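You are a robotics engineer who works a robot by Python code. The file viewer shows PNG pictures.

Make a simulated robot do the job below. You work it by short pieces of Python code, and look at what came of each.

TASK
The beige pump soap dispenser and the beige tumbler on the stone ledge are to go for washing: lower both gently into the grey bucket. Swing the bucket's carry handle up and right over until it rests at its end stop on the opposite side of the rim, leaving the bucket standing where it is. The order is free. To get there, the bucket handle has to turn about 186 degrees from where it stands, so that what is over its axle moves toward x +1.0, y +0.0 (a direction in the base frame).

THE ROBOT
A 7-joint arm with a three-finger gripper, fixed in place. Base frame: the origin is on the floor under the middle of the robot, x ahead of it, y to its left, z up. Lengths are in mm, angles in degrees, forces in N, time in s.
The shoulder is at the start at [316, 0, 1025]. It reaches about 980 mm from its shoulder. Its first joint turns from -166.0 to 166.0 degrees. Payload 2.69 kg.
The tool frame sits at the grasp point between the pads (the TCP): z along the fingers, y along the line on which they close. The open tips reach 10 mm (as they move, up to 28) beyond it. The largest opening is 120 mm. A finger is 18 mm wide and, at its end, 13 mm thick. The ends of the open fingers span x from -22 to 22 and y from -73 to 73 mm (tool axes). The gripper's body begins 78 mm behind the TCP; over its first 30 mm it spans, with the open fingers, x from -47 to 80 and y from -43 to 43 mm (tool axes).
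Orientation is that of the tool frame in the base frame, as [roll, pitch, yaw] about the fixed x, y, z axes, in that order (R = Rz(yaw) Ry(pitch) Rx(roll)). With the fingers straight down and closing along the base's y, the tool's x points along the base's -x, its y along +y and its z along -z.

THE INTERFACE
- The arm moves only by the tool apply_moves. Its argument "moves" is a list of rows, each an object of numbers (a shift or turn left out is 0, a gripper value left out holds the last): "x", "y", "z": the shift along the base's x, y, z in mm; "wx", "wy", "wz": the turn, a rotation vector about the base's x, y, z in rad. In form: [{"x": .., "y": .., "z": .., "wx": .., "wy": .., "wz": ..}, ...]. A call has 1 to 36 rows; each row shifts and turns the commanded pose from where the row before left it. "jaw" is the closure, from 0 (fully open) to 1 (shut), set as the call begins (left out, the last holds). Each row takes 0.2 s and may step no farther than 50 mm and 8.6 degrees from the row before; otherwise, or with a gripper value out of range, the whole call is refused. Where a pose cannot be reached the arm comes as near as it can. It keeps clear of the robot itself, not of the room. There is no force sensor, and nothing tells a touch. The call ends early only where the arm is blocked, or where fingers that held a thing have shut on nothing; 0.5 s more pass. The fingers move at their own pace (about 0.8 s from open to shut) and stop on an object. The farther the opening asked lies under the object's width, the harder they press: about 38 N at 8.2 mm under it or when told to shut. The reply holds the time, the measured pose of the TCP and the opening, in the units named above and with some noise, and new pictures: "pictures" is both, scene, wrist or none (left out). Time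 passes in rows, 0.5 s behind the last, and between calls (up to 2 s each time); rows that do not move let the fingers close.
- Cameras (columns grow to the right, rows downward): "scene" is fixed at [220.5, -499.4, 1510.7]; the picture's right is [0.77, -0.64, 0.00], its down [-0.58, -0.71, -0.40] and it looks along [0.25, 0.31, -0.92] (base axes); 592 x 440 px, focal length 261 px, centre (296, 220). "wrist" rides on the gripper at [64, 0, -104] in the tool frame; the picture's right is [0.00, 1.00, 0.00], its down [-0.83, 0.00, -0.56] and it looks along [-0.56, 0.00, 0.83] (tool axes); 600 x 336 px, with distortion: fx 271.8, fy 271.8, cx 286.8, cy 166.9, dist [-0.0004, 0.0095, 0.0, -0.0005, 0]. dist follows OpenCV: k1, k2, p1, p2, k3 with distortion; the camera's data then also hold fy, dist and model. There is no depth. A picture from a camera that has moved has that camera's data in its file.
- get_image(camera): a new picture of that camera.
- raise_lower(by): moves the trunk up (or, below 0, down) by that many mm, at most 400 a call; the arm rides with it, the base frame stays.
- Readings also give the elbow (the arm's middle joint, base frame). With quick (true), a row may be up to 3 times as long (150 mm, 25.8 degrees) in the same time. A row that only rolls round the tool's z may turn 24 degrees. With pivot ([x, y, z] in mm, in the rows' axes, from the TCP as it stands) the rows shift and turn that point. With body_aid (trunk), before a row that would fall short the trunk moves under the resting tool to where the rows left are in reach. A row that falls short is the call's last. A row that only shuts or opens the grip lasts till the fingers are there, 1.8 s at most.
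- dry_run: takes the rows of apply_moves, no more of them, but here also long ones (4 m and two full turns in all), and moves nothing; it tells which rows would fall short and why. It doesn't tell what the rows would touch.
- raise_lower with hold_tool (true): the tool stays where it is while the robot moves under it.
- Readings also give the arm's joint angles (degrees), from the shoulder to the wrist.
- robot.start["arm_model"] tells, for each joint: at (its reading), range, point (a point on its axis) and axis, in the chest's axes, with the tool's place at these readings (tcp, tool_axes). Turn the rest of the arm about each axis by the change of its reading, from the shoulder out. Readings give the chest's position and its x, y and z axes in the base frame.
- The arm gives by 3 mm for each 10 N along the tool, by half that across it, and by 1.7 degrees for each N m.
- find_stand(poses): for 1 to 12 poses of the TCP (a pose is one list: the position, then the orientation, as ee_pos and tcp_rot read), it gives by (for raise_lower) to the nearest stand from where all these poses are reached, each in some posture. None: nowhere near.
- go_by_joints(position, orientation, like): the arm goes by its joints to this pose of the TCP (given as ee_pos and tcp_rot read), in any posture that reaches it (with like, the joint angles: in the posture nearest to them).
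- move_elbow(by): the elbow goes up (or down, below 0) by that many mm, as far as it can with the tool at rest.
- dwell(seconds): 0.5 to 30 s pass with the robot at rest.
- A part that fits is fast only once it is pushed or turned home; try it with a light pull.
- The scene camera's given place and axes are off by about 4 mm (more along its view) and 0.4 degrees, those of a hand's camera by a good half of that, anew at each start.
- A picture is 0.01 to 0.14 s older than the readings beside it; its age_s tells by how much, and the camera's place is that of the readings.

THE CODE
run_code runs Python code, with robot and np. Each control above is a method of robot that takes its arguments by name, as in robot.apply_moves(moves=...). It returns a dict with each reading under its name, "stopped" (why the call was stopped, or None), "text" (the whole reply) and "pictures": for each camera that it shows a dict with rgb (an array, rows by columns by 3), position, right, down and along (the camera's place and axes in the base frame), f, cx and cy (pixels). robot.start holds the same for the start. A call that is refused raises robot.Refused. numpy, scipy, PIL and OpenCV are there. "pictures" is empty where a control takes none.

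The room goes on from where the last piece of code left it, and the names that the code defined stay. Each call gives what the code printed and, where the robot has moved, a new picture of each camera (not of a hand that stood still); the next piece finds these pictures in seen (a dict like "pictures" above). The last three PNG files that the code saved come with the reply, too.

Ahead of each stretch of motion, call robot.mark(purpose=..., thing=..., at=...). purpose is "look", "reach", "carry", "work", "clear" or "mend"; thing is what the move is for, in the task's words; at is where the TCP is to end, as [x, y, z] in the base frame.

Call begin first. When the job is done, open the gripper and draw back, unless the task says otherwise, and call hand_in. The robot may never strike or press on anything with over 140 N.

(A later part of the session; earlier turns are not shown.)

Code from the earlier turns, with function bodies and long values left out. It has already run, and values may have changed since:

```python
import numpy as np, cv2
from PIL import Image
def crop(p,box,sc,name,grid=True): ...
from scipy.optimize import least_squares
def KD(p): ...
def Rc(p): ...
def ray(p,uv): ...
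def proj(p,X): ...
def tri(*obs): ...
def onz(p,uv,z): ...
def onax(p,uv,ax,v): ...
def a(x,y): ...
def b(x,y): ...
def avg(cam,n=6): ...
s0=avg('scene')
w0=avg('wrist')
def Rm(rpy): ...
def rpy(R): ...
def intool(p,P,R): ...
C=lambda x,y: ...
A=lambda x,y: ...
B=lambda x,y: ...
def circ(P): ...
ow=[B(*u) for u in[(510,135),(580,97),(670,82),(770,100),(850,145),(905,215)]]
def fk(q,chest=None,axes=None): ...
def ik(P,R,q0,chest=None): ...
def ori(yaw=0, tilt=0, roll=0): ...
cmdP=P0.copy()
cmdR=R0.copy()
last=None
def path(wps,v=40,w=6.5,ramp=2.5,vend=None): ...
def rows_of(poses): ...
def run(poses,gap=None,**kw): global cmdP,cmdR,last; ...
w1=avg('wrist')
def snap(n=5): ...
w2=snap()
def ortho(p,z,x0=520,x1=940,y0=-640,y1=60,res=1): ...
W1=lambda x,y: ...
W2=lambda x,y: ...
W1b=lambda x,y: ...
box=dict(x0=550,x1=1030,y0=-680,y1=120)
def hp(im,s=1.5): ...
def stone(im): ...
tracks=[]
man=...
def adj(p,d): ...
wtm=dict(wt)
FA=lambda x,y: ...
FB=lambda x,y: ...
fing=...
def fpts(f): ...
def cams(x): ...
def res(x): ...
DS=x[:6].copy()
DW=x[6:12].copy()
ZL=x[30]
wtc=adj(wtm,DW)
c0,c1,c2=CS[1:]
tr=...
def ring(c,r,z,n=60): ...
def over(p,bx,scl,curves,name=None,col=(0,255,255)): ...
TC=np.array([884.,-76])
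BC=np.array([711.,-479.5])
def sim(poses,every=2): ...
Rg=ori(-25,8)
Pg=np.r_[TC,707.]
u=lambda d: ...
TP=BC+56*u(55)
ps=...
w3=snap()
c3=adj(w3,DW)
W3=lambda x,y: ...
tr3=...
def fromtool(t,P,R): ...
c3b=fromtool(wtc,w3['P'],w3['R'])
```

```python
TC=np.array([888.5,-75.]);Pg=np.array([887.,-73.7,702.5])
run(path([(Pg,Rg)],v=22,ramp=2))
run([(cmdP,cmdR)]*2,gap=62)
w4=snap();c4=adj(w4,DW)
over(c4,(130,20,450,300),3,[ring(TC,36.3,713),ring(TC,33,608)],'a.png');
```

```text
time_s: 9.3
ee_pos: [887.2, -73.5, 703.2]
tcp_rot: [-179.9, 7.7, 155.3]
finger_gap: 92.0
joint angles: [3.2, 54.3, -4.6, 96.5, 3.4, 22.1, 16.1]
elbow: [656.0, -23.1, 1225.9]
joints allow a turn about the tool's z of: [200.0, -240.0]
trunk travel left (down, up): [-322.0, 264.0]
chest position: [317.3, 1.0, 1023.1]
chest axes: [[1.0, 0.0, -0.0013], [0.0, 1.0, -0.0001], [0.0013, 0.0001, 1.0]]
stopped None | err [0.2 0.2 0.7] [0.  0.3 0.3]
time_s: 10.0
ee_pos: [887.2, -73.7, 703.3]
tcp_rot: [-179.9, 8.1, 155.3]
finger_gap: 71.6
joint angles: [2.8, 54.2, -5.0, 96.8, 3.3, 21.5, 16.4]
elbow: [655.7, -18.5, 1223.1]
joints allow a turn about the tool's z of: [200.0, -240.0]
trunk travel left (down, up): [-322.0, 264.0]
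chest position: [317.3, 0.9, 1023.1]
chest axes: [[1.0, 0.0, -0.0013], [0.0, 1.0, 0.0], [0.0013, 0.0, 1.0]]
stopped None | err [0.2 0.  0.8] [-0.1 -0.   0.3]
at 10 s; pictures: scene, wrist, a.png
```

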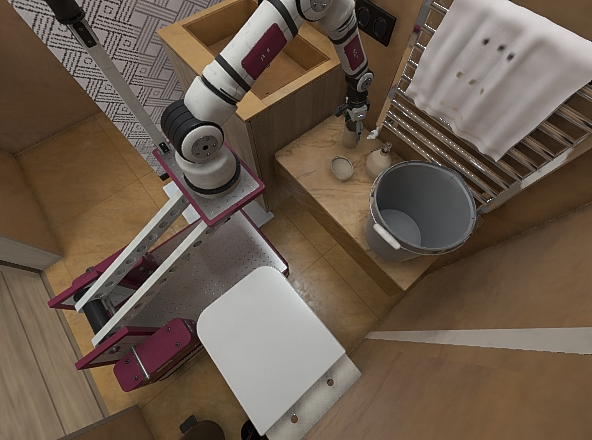

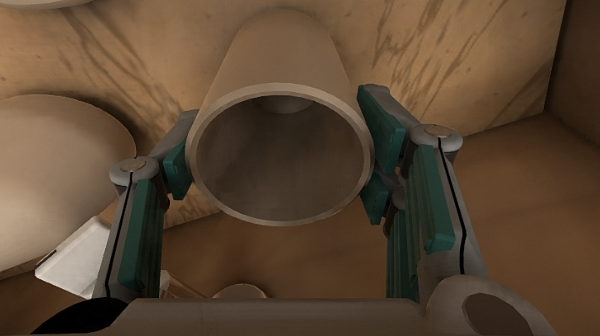

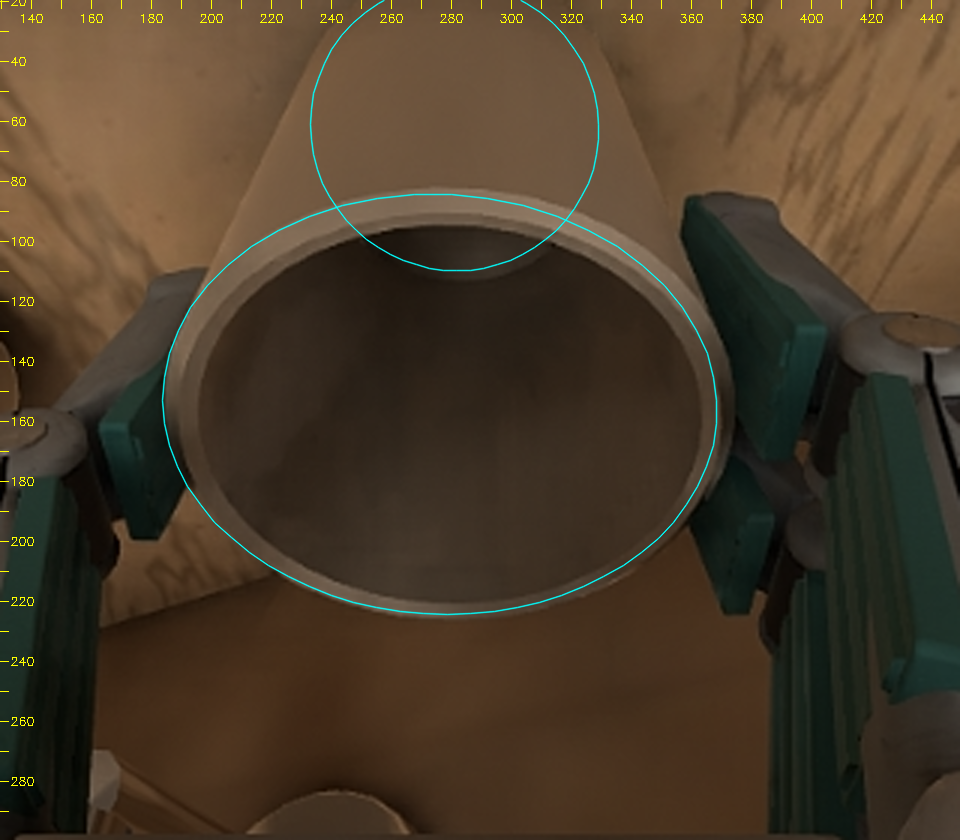

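```python
robot.mark(purpose='carry',thing='beige tumbler',at=[float(TP[0]),float(TP[1]),712.])
Rp=ori(55,8)
run(path([(Pg+[-8,4,60],Rg),((785,-190,965),ori(10,8)),((750,-340,1002),ori(42,8)),((*TP,985),Rp)],v=38,w=7))
w5=snap();c5=adj(w5,DW)
over(c5,(0,0,600,336),2,[ring(BC,133.4,864),ring(BC,99,619)],'a.png');
```

```text
time_s: 14.8
ee_pos: [743.7, -433.1, 987.7]
tcp_rot: [179.8, 8.2, -125.0]
finger_gap: 71.6
joint angles: [56.0, 39.2, 13.2, 71.6, -0.3, 71.6, -100.5]
elbow: [480.8, -225.8, 1306.4]
joints allow a turn about the tool's z of: [300.0, -100.0]
trunk travel left (down, up): [-322.0, 264.0]
chest position: [316.9, -2.7, 1023.2]
chest axes: [[1.0, -0.0001, -0.0012], [0.0001, 1.0, 0.0008], [0.0012, -0.0008, 1.0]]
stopped None | err [0.6 0.5 2.7] [0.3 0.  0. ]
at 15 s; pictures: scene, wrist, a.png
```

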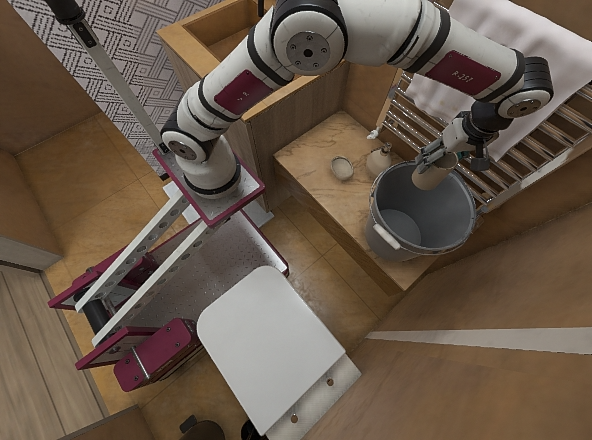

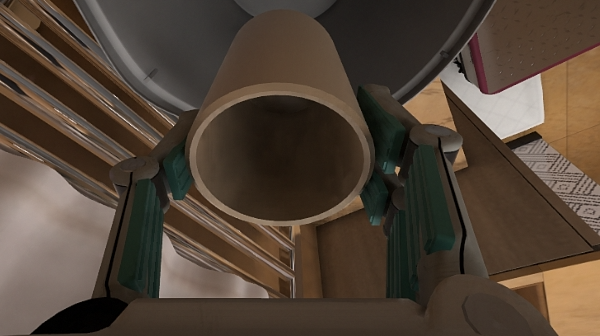

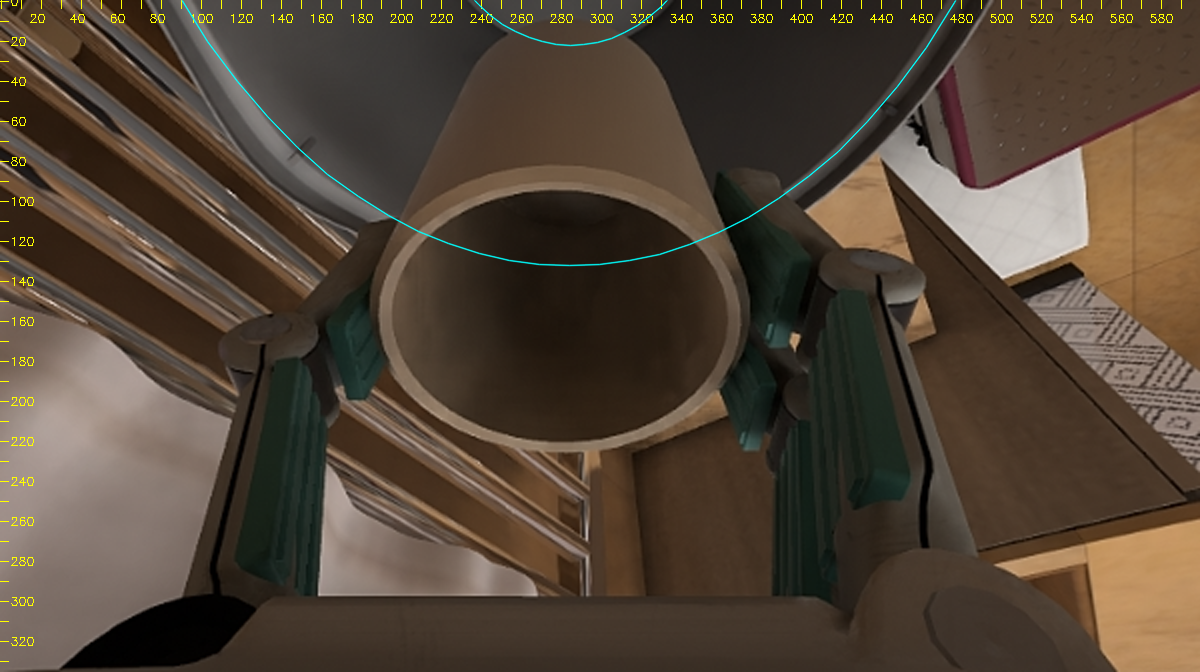

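```python
s5=avg('scene')
def gam(p,g=.6,k=1.):
    q=dict(p);q['rgb']=np.clip(255*k*(p['rgb']/255.)**g,0,255).astype(np.uint8);return q
i1=crop(gam(w5,.8,1.6),(215,0,355,40),10,'/tmp/t.jpg')
i2=crop(gam(w5,.8,1.6),(80,20,220,130),5,'/tmp/t.jpg')
i3=crop(gam(w5,.8,1.6),(370,0,510,110),5,'/tmp/t.jpg')
Image.fromarray(np.vstack([i1,np.hstack([i2,i3])])).save('a.png')
crop(gam(w1,1,1.6),(140,65,260,170),10,'b.png');
crop(gam(s0,1,1.8),(355,190,435,270),12,'c.png');
```

```text
at 15 s; pictures: a.png, b.png, c.png
```

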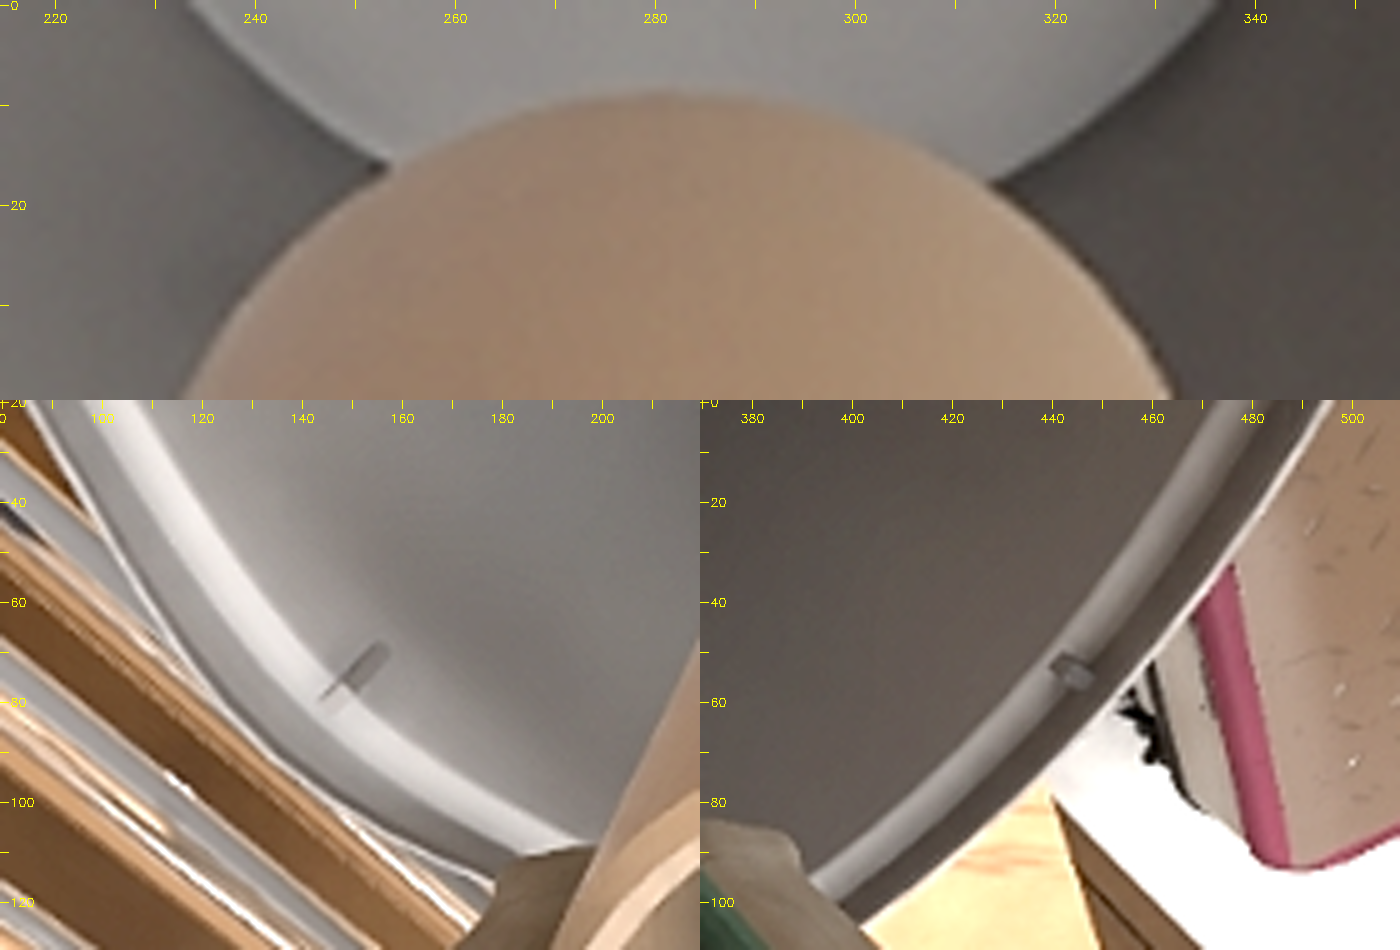

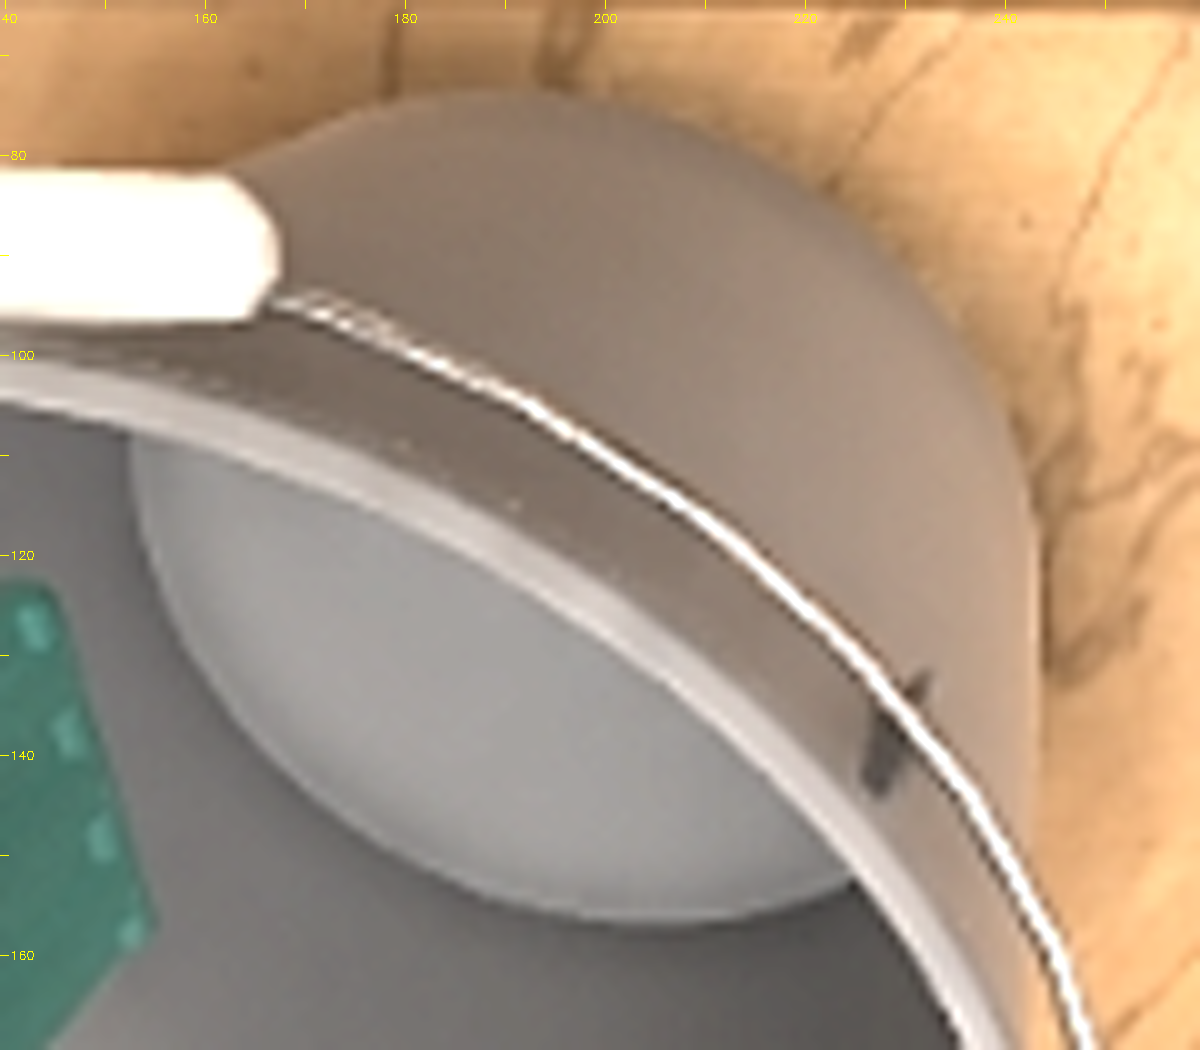

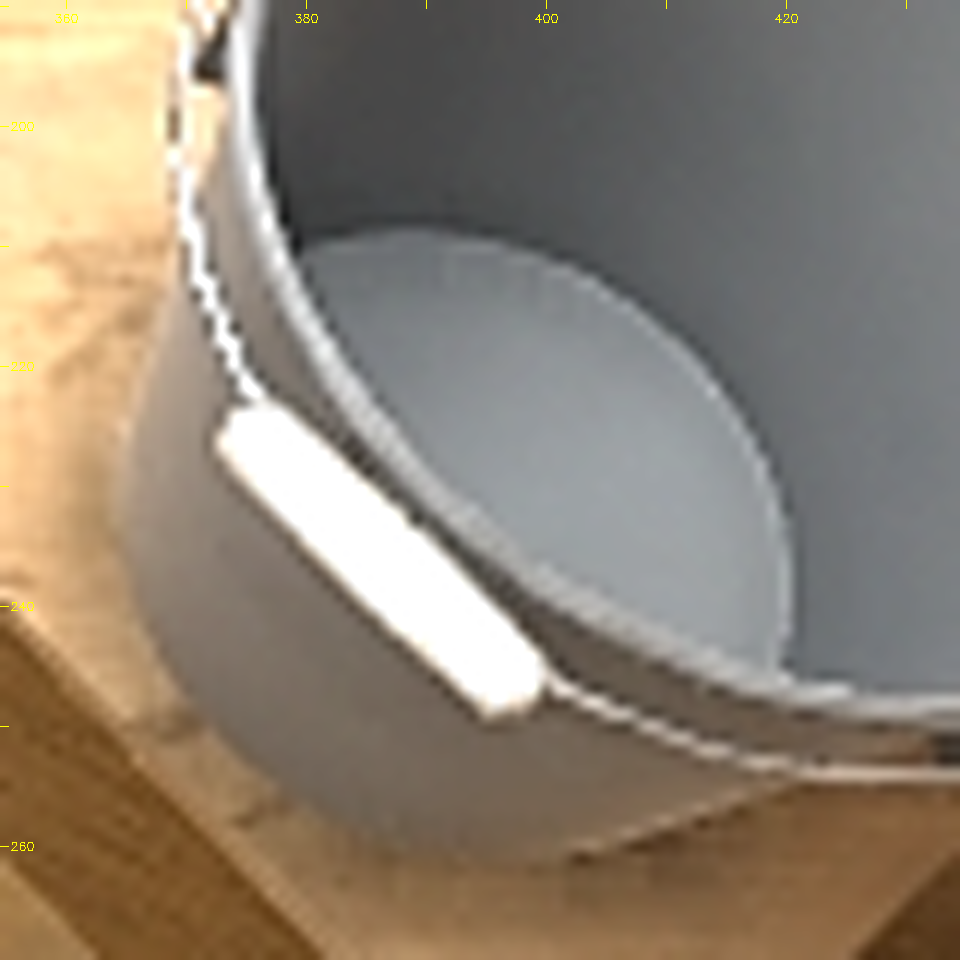

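```python
WS=[w0,w1,w2,w3,w4,w5]
for k in('position','right','down','along'): wtm[k]=np.mean([intool(w,w['P'],w['R'])[k] for w in WS],0)
def blend(w):
    f=fromtool(wtm,w['P'],w['R']);q=dict(w)
    for k in('position','right','down','along'): q[k]=(f[k]+w[k])/2
    return q
V=[s0]+[blend(w) for w in WS]
def match(ra,rb,ca,cb,z,regs,h=15,sr=8,thr=.85):
    Oa,Ob=ortho(ca,z,**box),ortho(cb,z,**box);Ha,Hb=hp(Oa,1),hp(Ob,1);out=[]
    for (xa,xb,ya,yb) in regs:
      for X_ in range(xa,xb,20):
        for Y_ in range(ya,yb,20):
            i,j=X_-box['x0'],Y_-box['y0']
            if Oa[i-h-5:i+h+6,j-h-5:j+h+6,0].min()<25 or Ob[i-h-5:i+h+6,j-h-5:j+h+6,0].min()<25: continue
            T=Ha[i-h:i+h+1,j-h:j+h+1]
            gy,gx=np.gradient(T);ev=np.linalg.eigvalsh([[np.sum(gx*gx),np.sum(gx*gy)],[np.sum(gx*gy),np.sum(gy*gy)]])
            if ev[0]/ev[1]<.15: continue
            c=cv2.matchTemplate(Hb[i-h-sr:i+h+sr+1,j-h-sr:j+h+sr+1],T,cv2.TM_CCOEFF_NORMED)
            y,x=np.unravel_index(c.argmax(),c.shape)
            if c.max()<thr or min(x,y)<1 or max(x,y)>=2*sr: continue
            Hs=np.array([[c[y+1,x]+c[y-1,x]-2*c[y,x],(c[y+1,x+1]+c[y-1,x-1]-c[y+1,x-1]-c[y-1,x+1])/4],[0,c[y,x+1]+c[y,x-1]-2*c[y,x]]]);Hs[1,0]=Hs[0,1]
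            d=np.array([y-sr,x-sr])-np.linalg.solve(Hs,[(c[y+1,x]-c[y-1,x])/2,(c[y,x+1]-c[y,x-1])/2])
            X=np.array([X_,Y_,z],float);out.append((X,{ra:proj(ca,X)[0],rb:proj(cb,X+[d[0],d[1],0])[0]},True))
    return out
t23=match(3,4,c2,c3,609,[(820,985,-200,80)]);t34=match(4,5,c3,c4,609,[(840,985,-200,80)])
print(len(t23),len(t34))
I1=lambda x,y:(215+x/10-.5,y/10-.5);I2=lambda x,y:(80+x/5-.5,20+(y-400)/5-.5);I3=lambda x,y:(370+(x-700)/5-.5,(y-400)/5-.5)
J=lambda x,y:(140+x/10-.5,65+y/10-.5);Kk=lambda x,y:(355+x/12-.5,190+y/12-.5)
man2={k:dict(v) for k,v in man.items() if k!='tumbler top'}
man2['spoutmark'][6]=I2(358,676)
man2['pivot']={1:B(1058,771),2:W1b(1100,665)}
circs={'floor':([711,-480,99,619],{0:[Kk(*q) for q in[(305,247),(410,228),(520,245),(620,294),(700,368),(760,458),(793,570),(783,660)]],1:[B(700,520),B(600,500)],2:[J(*q) for q in[(128,440),(145,555),(210,690),(310,798),(460,885),(660,924),(850,884)]],6:[I1(*q) for q in[(192,5),(290,100),(385,163),(1000,181),(1110,110),(1220,5)]]}),
'trim':([888,-75,36,713],{3:tr,4:tr3}),
'obot':([711,-480,101,610],{0:[Kk(*q) for q in[(117,510),(140,625),(205,725),(300,808),(420,855),(520,862)]],1:ow,2:[J(*q) for q in[(330,118),(420,95),(520,90),(650,112),(780,168),(900,265),(990,390)]]})}
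def BA(V,T,man,circs,verbose=True):
    n=len(V);T=list(T);nt=len(T)
    C0=[adj(V[0],DS)]+[adj(v,DW) for v in V[1:]]
    for k,o in man.items(): T.append((tri(*[(C0[i],q) for i,q in o.items()])[0],o,k=='ledge c'))
    idx=[[m for m,t in enumerate(T) if k in t[1]] for k in range(n)];uvs=[np.array([T[m][1][k] for m in idx[k]]) for k in range(n)]
    pl=np.array([t[2] for t in T]);o=6+6*n;nc=len(circs)
    und=lambda p,q:np.c_[cv2.undistortPoints(np.array(q,float)[:,None],*KD(p))[:,0],np.ones(len(q))]
    cn=[{k:und(V[k],q) for k,q in c[1].items()} for c in circs.values()]
    cams=lambda x:[adj(V[0],x[:6])]+[adj(V[k],x[6:12]+x[6+6*k:12+6*k]) for k in range(1,n)]
    def res(x):
        cs=cams(x);X=x[o+7+4*nc:].reshape(-1,3);r=[]
        for k in range(n):
            if idx[k]:
                e=((proj(cs[k],X[idx[k]])-uvs[k])/.35).ravel();r.append(e/np.sqrt(np.sqrt(1+(e/2)**2)))
        for m,c in enumerate(cn):
            cx,cy,cr,cz=x[o+7+4*m:o+11+4*m]
            for k,q in c.items():
                d=q@Rc(cs[k]);p=cs[k]['position'];s=(cz-p[2])/d[:,2];Q=p+d*s[:,None]
                r.append((np.hypot(Q[:,0]-cx,Q[:,1]-cy)-cr)/(s/270*.4))
        r+=[(X[pl,2]-x[o])/.2,x[:6]/[4,4,7,.4,.4,.4],x[6:12]/[2.5,2.5,4,.25,.25,.25],x[12:o]/np.tile([.6,.6,.6,.08,.08,.08],n-1)]
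        r+=[((proj(adj(wtm,x[6:12]),fpts(x[o+1:o+7]))-fing)/1.2).ravel(),(x[o+1:o+7]-[10,-37,9,13,60,60])/[.7,5,.5,.5,.4,.4]]
        return np.concatenate(r)
    x0=np.r_[DS,DW,np.zeros(o-12),ZL,10,-36,9,13,60,60,np.ravel([c[0] for c in circs.values()]),np.ravel([t[0] for t in T])]
    sol=least_squares(res,x0,max_nfev=25);x=sol.x;sd=np.sqrt(np.diag(np.linalg.inv(sol.jac.T@sol.jac)))
    with np.printoptions(precision=2):
        print(sol.cost,len(sol.fun));print(x[:o].reshape(-1,6));print('ledge',x[o],sd[o],x[o+1:o+7])
    for m,k in enumerate(circs): print(k,x[o+7+4*m:o+11+4*m],sd[o+7+4*m:o+11+4*m])
    for m,k in enumerate(man): print(k,x[o+7+4*nc:].reshape(-1,3)[nt+m])
    return cams(x),x[:6],x[6:12],x[o]
TR=tracks+t23+t34
CS,DS,DW,ZL=BA(V,TR,man2,circs)
```

```text
code8:4: RuntimeWarning: overflow encountered in cast
  uv=proj(p,np.c_[X.ravel(),Y.ravel(),np.full(X.size,z)]).reshape(*X.shape,2).astype(np.float32)
4 10
87.54928501376553 774
[[ 0.33  1.83 -5.29  0.05 -0.59 -0.42]
 [ 2.57  0.81  5.57 -0.05 -0.27 -0.03]
 [ 0.09  0.28 -0.04  0.05 -0.02  0.08]
 [ 0.02  0.24  0.07  0.06  0.02 -0.  ]
 [ 0.15 -0.06  0.03  0.01 -0.03 -0.01]
 [ 0.23 -0.5  -0.06 -0.1  -0.04 -0.03]
 [-0.32  0.2  -0.02  0.01  0.05 -0.03]
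 [-0.05 -0.25 -0.12 -0.02  0.01 -0.01]]
ledge 610.3207693967712 1.1352547036247798 [  9.78 -35.69   8.64  12.76  59.55  60.73]
floor [ 710.1 -478.2  102.   616.8] [1.  0.8 0.9 2.2]
trim [887.3 -74.4  36.1 714.6] [0.7 0.4 0.2 1.2]
obot [ 707.7 -478.2  101.2  615.1] [1.8 0.9 1.4 2.8]
pump top [ 867.7 -246.9  776.3]
nozzle [ 807.4 -225.1  762. ]
spoutmark [ 843.2 -477.9  862.6]
rimmark+y [ 776.2 -361.9  865.8]
rimmark-y [ 644.2 -594.9  862.3]
valve tip [ 872.6 -154.9  722.8]
rad corner [ 907.7 -162.9  767.3]
lug+y [ 641.8 -360.1  817.5]
ledge c [ 592.1 -641.3  610.3]
grip mid [ 565.8 -478.3  847.9]
pivot [ 709.4 -333.5  858.6]
at 15 s; pictures: none, as the robot has not moved
```

```python
wtc=adj(wtm,DW);sc=CS[0];c0,c1,c2,c3,c4,c5=CS[1:]
cal=lambda w:adj(blend(w),DW)
BC=np.array([710.,-478.2]);TP=BC+55.5*u(55)-[.4,.3]
zs=[977,955,922,887,852,818,787,761,741,727,718,713,710,708,706.5]
run([(np.r_[TP,z],Rp) for z in zs])
w6=snap();c6=cal(w6);s6=avg('scene')
i1=over(gam(c6,.8,1.3),(0,0,600,336),2,[ring(BC,102,616.8)]);Image.fromarray(i1).save('a.png')
Image.fromarray(np.hstack([crop(gam(w,.8,1.5),(170,0,390,240),3,'/tmp/t.jpg') for w in(w5,w6)])).save('b.png')
```

```text
time_s: 18.2
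ee_pos: [742.6, -433.9, 707.0]
tcp_rot: [179.7, 8.2, -125.0]
finger_gap: 71.6
joint angles: [55.4, 61.0, 11.4, 79.4, -3.0, 42.3, -102.4]
elbow: [527.3, -293.8, 1179.5]
joints allow a turn about the tool's z of: [310.0, -100.0]
trunk travel left (down, up): [-322.0, 264.0]
chest position: [316.9, -2.8, 1023.2]
chest axes: [[1.0, 0.0, -0.0012], [0.0, 1.0, 0.0009], [0.0012, -0.0009, 1.0]]
stopped None | err [ 1.2 -0.9  0.5] [0.3 0.1 0. ]
at 18 s; pictures: scene, wrist, a.png, b.png
```

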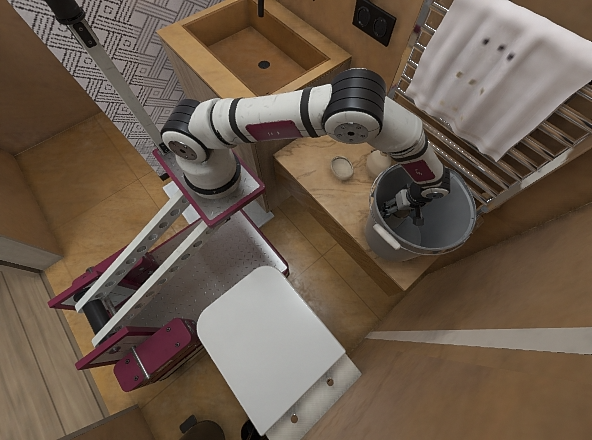

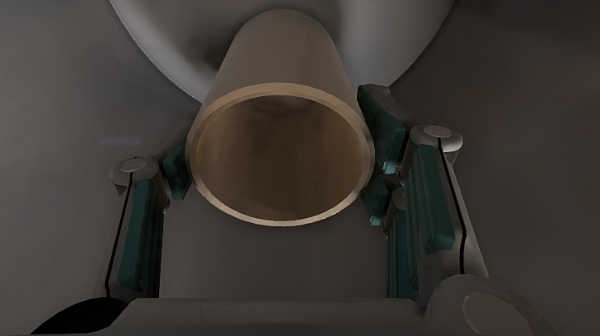

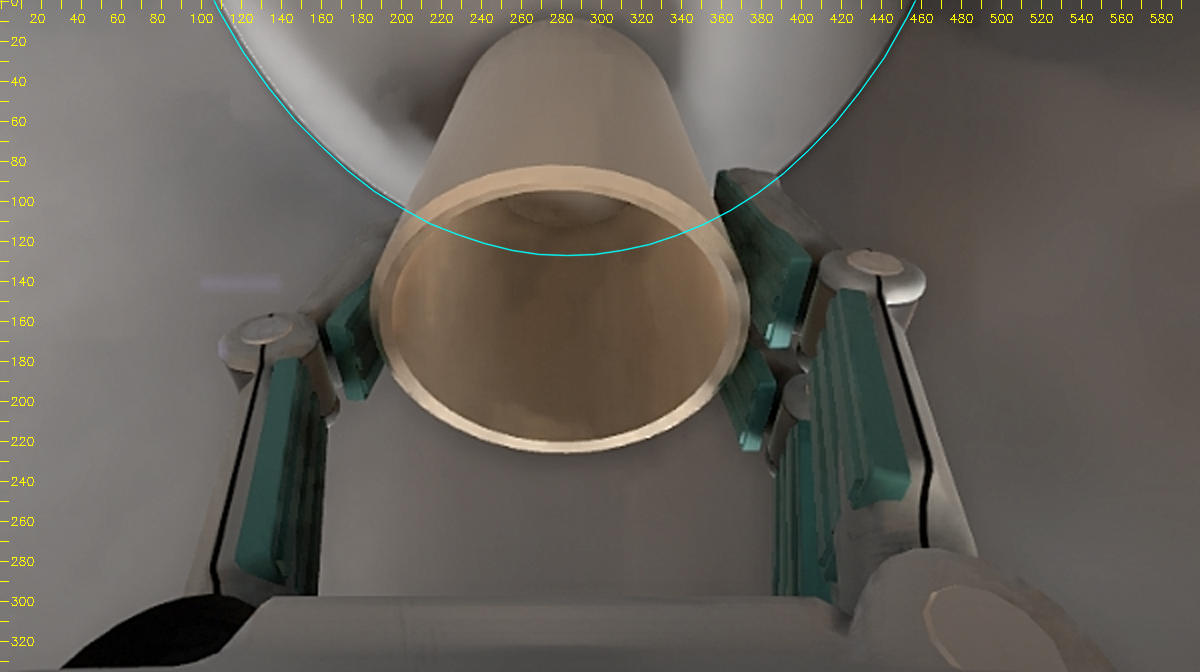

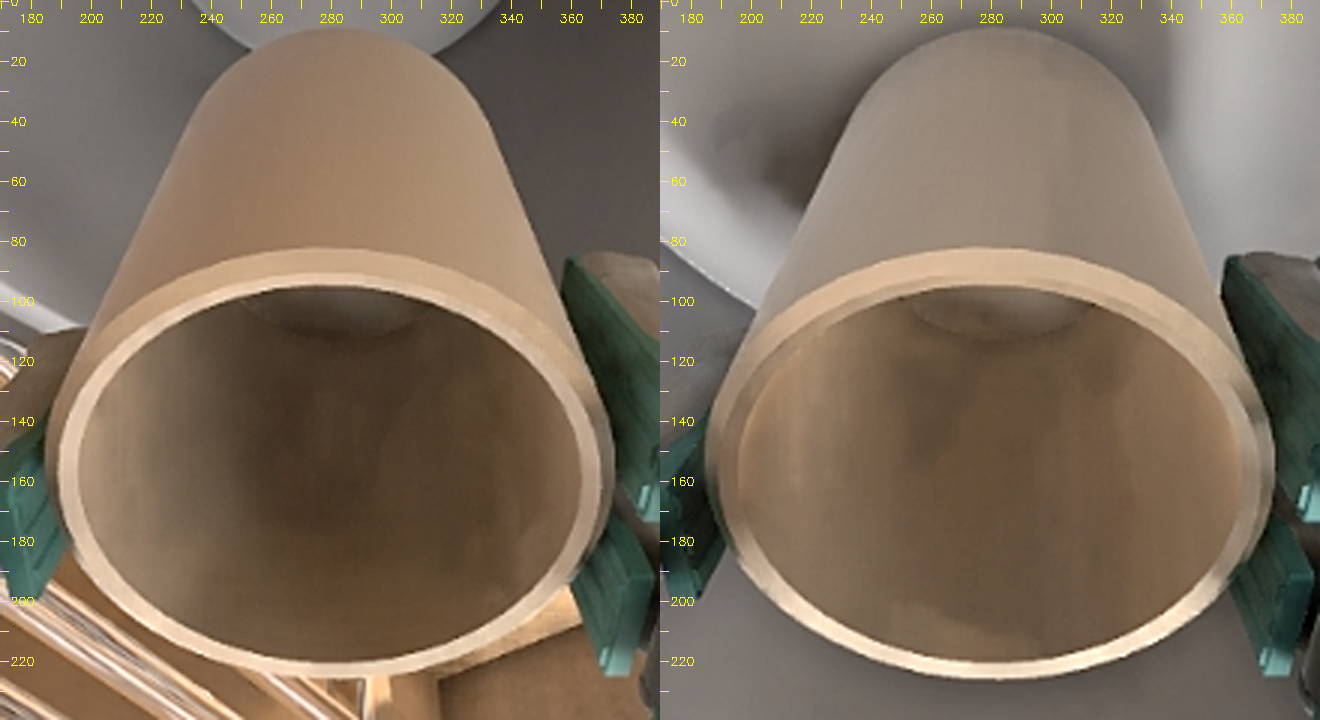

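```python
from scipy.ndimage import map_coordinates,gaussian_filter
def edgepts(p,c,r,z,angs,span=7,sign=-1):
    g=gaussian_filter(p['rgb'].astype(float).mean(2),.6);out=[]
    for a_ in angs:
        rs=np.linspace(r-span,r+span,113);uv=proj(p,np.c_[c[0]+rs*u(a_)[0],c[1]+rs*u(a_)[1],np.full(len(rs),z)])
        if uv.min()<0: continue
        v=map_coordinates(g,uv[:,::-1].T,order=3,mode='nearest');d=sign*np.gradient(v);out.append(uv[d.argmax()])
    return np.array(out)
e6=edgepts(c6,BC,101.5,616,np.arange(-40,150,6));e6=e6[(e6[:,0]<190)|(e6[:,0]>398)];print(e6.T)
circs['floor'][1][7]=[tuple(q) for q in e6]
V=V[:7]+[blend(w6)]
CS,DS,DW,ZL=BA(V,TR,man2,circs)
```

```text
[[116.  127.6 139.9 152.5 165.3 178.4 403.1 415.6 427.3 438.9 450. ]
 [ 12.7  31.5  48.1  62.8  75.6  86.8  72.4  59.3  44.2  27.3   8.4]]
89.57758409448343 791
[[ 0.42  1.61 -6.09  0.06 -0.53 -0.51]
 [ 2.53  0.97  5.3  -0.12 -0.28 -0.08]
 [ 0.11  0.31 -0.11  0.06 -0.03  0.07]
 [ 0.04  0.24  0.2   0.05  0.01 -0.02]
 [ 0.18 -0.09  0.04  0.01 -0.03 -0.03]
 [ 0.23 -0.66 -0.06 -0.1  -0.04 -0.03]
 [-0.29 -0.03  0.01  0.    0.04 -0.03]
 [-0.16 -0.38 -0.09 -0.02  0.03  0.  ]
 [-0.16  0.31 -0.33  0.    0.01  0.01]]
ledge 610.0394045497214 1.0957803851807966 [  9.74 -35.87   8.65  12.77  59.64  60.79]
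floor [ 710.1 -478.3  102.   615. ] [0.7 0.6 0.8 1.7]
trim [887.1 -74.3  36.1 714.5] [0.7 0.4 0.2 1.1]
obot [ 707.2 -478.1  101.4  614.5] [1.7 0.9 1.4 2.7]
pump top [ 867.3 -246.8  776.1]
nozzle [ 807.  -225.   761.9]
spoutmark [ 843.8 -478.3  861.3]
rimmark+y [ 776.1 -361.9  865.2]
rimmark-y [ 643.7 -594.9  861.8]
valve tip [ 872.3 -154.7  722.6]
rad corner [ 907.3 -162.8  767.2]
lug+y [ 641.4 -359.9  817.2]
ledge c [ 591.2 -640.8  610. ]
grip mid [ 565.4 -478.2  847.5]
pivot [ 709.2 -333.4  858.2]
at 18 s; pictures: none, as the robot has not moved
```

```python
wtc=adj(wtm,DW);sc=CS[0];c0,c1,c2,c3,c4,c5,c6=CS[1:]
robot.mark(purpose='clear',thing='beige tumbler',at=[float(TP[0]),float(TP[1]),920.])
run([(cmdP,cmdR)],gap=84)
w7=snap()
crop(gam(w5,.8,1.3),(0,130,320,320),4,'a.png');
print('towel corner',tri((sc,(405.5,93.5)),(c5,(265,289))))
DC=np.array([867.3,-246.8])
Rd=ori(-20,20);Pd=np.r_[DC,741.]-17*Rd[:,2];print(Pd,Pd+27.5*Rd[:,2])
ps=path([(np.r_[TP-1*u(55),760],Rp),(np.r_[TP-4*u(55),905],Rp),((770,-360,945),ori(28,12)),((805,-262,905),ori(-8,18)),(Pd-75*Rd[:,2],Rd)],v=40,w=7.5)
print(len(ps));sim(ps);print(robot.dry_run(moves=rows_of(ps+[(Pd,Rd)]))['text']);sim([(Pd,Rd)])
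```

```text
time_s: 19.1
ee_pos: [742.5, -433.8, 707.0]
tcp_rot: [-179.8, 8.3, -124.9]
finger_gap: 83.8
joint angles: [55.6, 60.9, 11.4, 79.9, -3.0, 41.6, -102.5]
elbow: [524.5, -293.5, 1184.5]
joints allow a turn about the tool's z of: [310.0, -100.0]
trunk travel left (down, up): [-322.0, 264.0]
chest position: [316.9, -2.8, 1023.2]
chest axes: [[1.0, 0.0, -0.0011], [0.0, 1.0, 0.0008], [0.0011, -0.0008, 1.0]]
stopped None | err [ 1.1 -0.8  0.5] [ 0.1 -0.3  0.1]
towel corner (array([ 946.6, -191. ,  906.9]), [array([-0.4,  0.4]), array([-0.7,  0.9])])
[ 861.8 -244.8  757. ] [ 870.7 -248.   731.1]
19
[ 741.4 -433.1  714. ] [  55.2   60.5   11.3   80.1   -3.1   42.  -102.1] 0.0 elbow [ 527.4 -293.9 1185.4] wrist [ 722.6 -460.   947.2]
[ 740.7 -434.1  775.2] [  55.7   54.3   11.9   81.3   -2.5   47.  -101.8] 0.0 elbow [ 514.2 -279.4 1223.4] wrist [ 721.9 -461.  1008.3]
[ 739.6 -435.7  862. ] [  56.4   46.7   12.7   80.1   -1.7   55.7 -101.5] 0.0 elbow [ 495.5 -257.  1266.5] wrist [ 720.8 -462.6 1095.1]
[ 740.3 -433.5  913.7] [ 56.4  42.5  12.6  78.8   0.   60.5 -98.2] 0.0 elbow [ 485.1 -241.5 1288.6] wrist [ 718.  -460.5 1146.4]
[ 757.5 -391.6  939. ] [ 52.8  36.8  11.   85.    4.7  57.1 -83.7] 0.0 elbow [ 482.1 -209.1 1316.5] wrist [ 722.3 -417.3 1170.4]
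[ 774.7 -346.3  944.1] [ 47.9  32.1   9.   92.5   8.5  50.2 -68.9] 0.0 elbow [ 481.7 -176.9 1337. ] wrist [ 726.5 -366.1 1173.7]
[ 786.7 -305.   932.9] [ 42.   28.6   6.4 100.9  11.5  40.2 -54.1] 0.0 elbow [ 483.6 -147.4 1350.7] wrist [ 725.8 -313.1 1160.1]
[ 800.8 -268.8  911.2] [ 33.7  27.7   2.1 107.4  13.7  30.  -38.2] 0.0 elbow [ 496.5 -121.3 1354.4] wrist [ 730.4 -262.4 1135.7]
[ 824.9 -243.6  860.3] [ 24.4  32.6  -3.2 109.8  16.1  19.3 -25.2] 0.0 elbow [ 537.3 -105.1 1334.4] wrist [ 750.1 -222.3 1082.5]
[ 837.7 -236.   827.5] [ 21.   36.9  -4.9 109.4  17.9  14.6 -21. ] 0.0 elbow [ 563.1 -101.  1315.6] wrist [ 762.1 -208.6 1048.7]
every row is in reach
[ 861.8 -244.8  757. ] [ 18.3  47.5  -8.4 103.7  38.8  11.5 -39.9] 0.1 elbow [ 613.3 -107.  1261.6] wrist [ 786.1 -217.4  978.2]
at 19 s; pictures: scene, wrist, a.png
```

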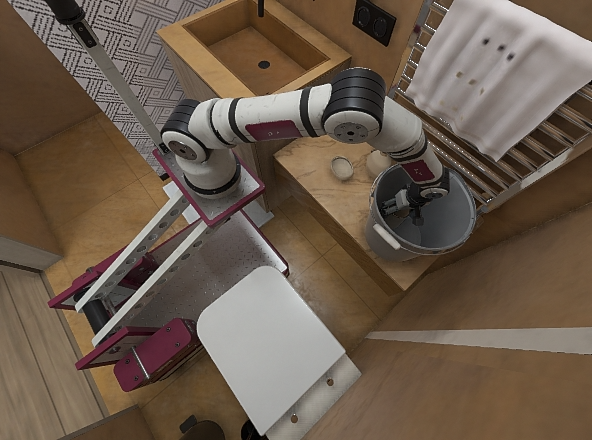

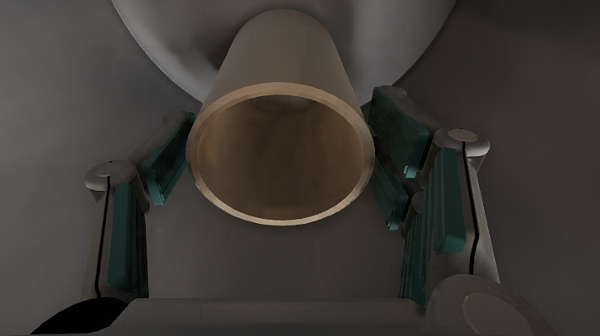

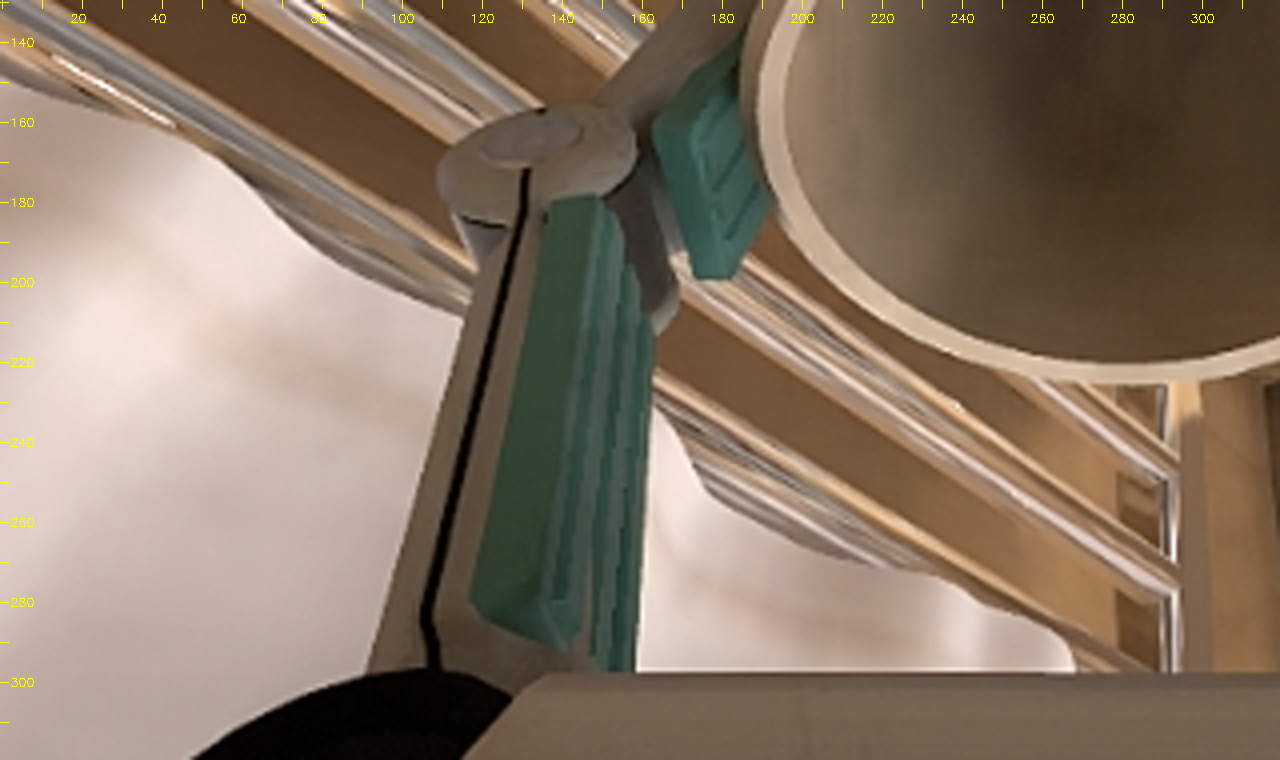

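```python
def linexz(*obs):
    A_=[];b_=[]
    for p,uv in obs:
        o,d=ray(p,uv);n=np.array([d[2],-d[0]]);n/=np.linalg.norm(n);A_.append(n);b_.append(n@o[[0,2]])
    return np.linalg.lstsq(np.array(A_),np.array(b_),rcond=None)[0]
print('bars',linexz((c0,b(780,696)),(c1,W1(600,805)),(c2,W2(300,850))),linexz((c0,b(780,760)),(c1,W1(600,872)),(c2,W2(300,982))))
Rd=ori(-20,17);Pd=np.r_[DC,741.]-17*Rd[:,2]
ps=path([(np.r_[TP-1*u(55),760],Rp),(np.r_[TP-4*u(55),905],Rp),((770,-360,945),ori(28,12)),((808,-262,905),ori(-8,16)),(Pd-70*Rd[:,2],Rd)],v=38,w=7.2)
ps=[(np.r_[TP,709.],Rp)]+ps
robot.mark(purpose='reach',thing='beige pump soap dispenser',at=[float(v) for v in Pd])
run(ps)
w8=snap();c8=cal(w8);s8=avg('scene')
prof=[(55,650),(46,690),(15,728),(15,748),(12,753),(12,776)]
cv=[ring(DC,r,z) for r,z in prof]
Image.fromarray(np.hstack([over(gam(c8,.8,1.2),(195,0,375,200),4,c_) for c_ in(cv,[])])).save('a.png')
crop(gam(s8,.8,1.3),(310,100,500,280),5,'b.png');
```

```text
bars [923.3 787.9] [911.2 841.6]
time_s: 23.8
ee_pos: [843.0, -237.2, 826.0]
tcp_rot: [180.0, 16.8, 159.9]
finger_gap: 83.8
joint angles: [21.3, 38.0, -4.8, 105.8, 12.6, 19.9, -15.8]
elbow: [565.5, -103.3, 1308.9]
joints allow a turn about the tool's z of: [230.0, -220.0]
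trunk travel left (down, up): [-322.0, 264.0]
chest position: [316.4, -0.2, 1024.5]
chest axes: [[1.0, 0.0001, -0.0012], [-0.0001, 1.0, 0.0002], [0.0012, -0.0002, 1.0]]
stopped None | err [-0.4  0.9  1.8] [ 0.1  0.2 -0.1]
at 24 s; pictures: scene, wrist, a.png, b.png
```

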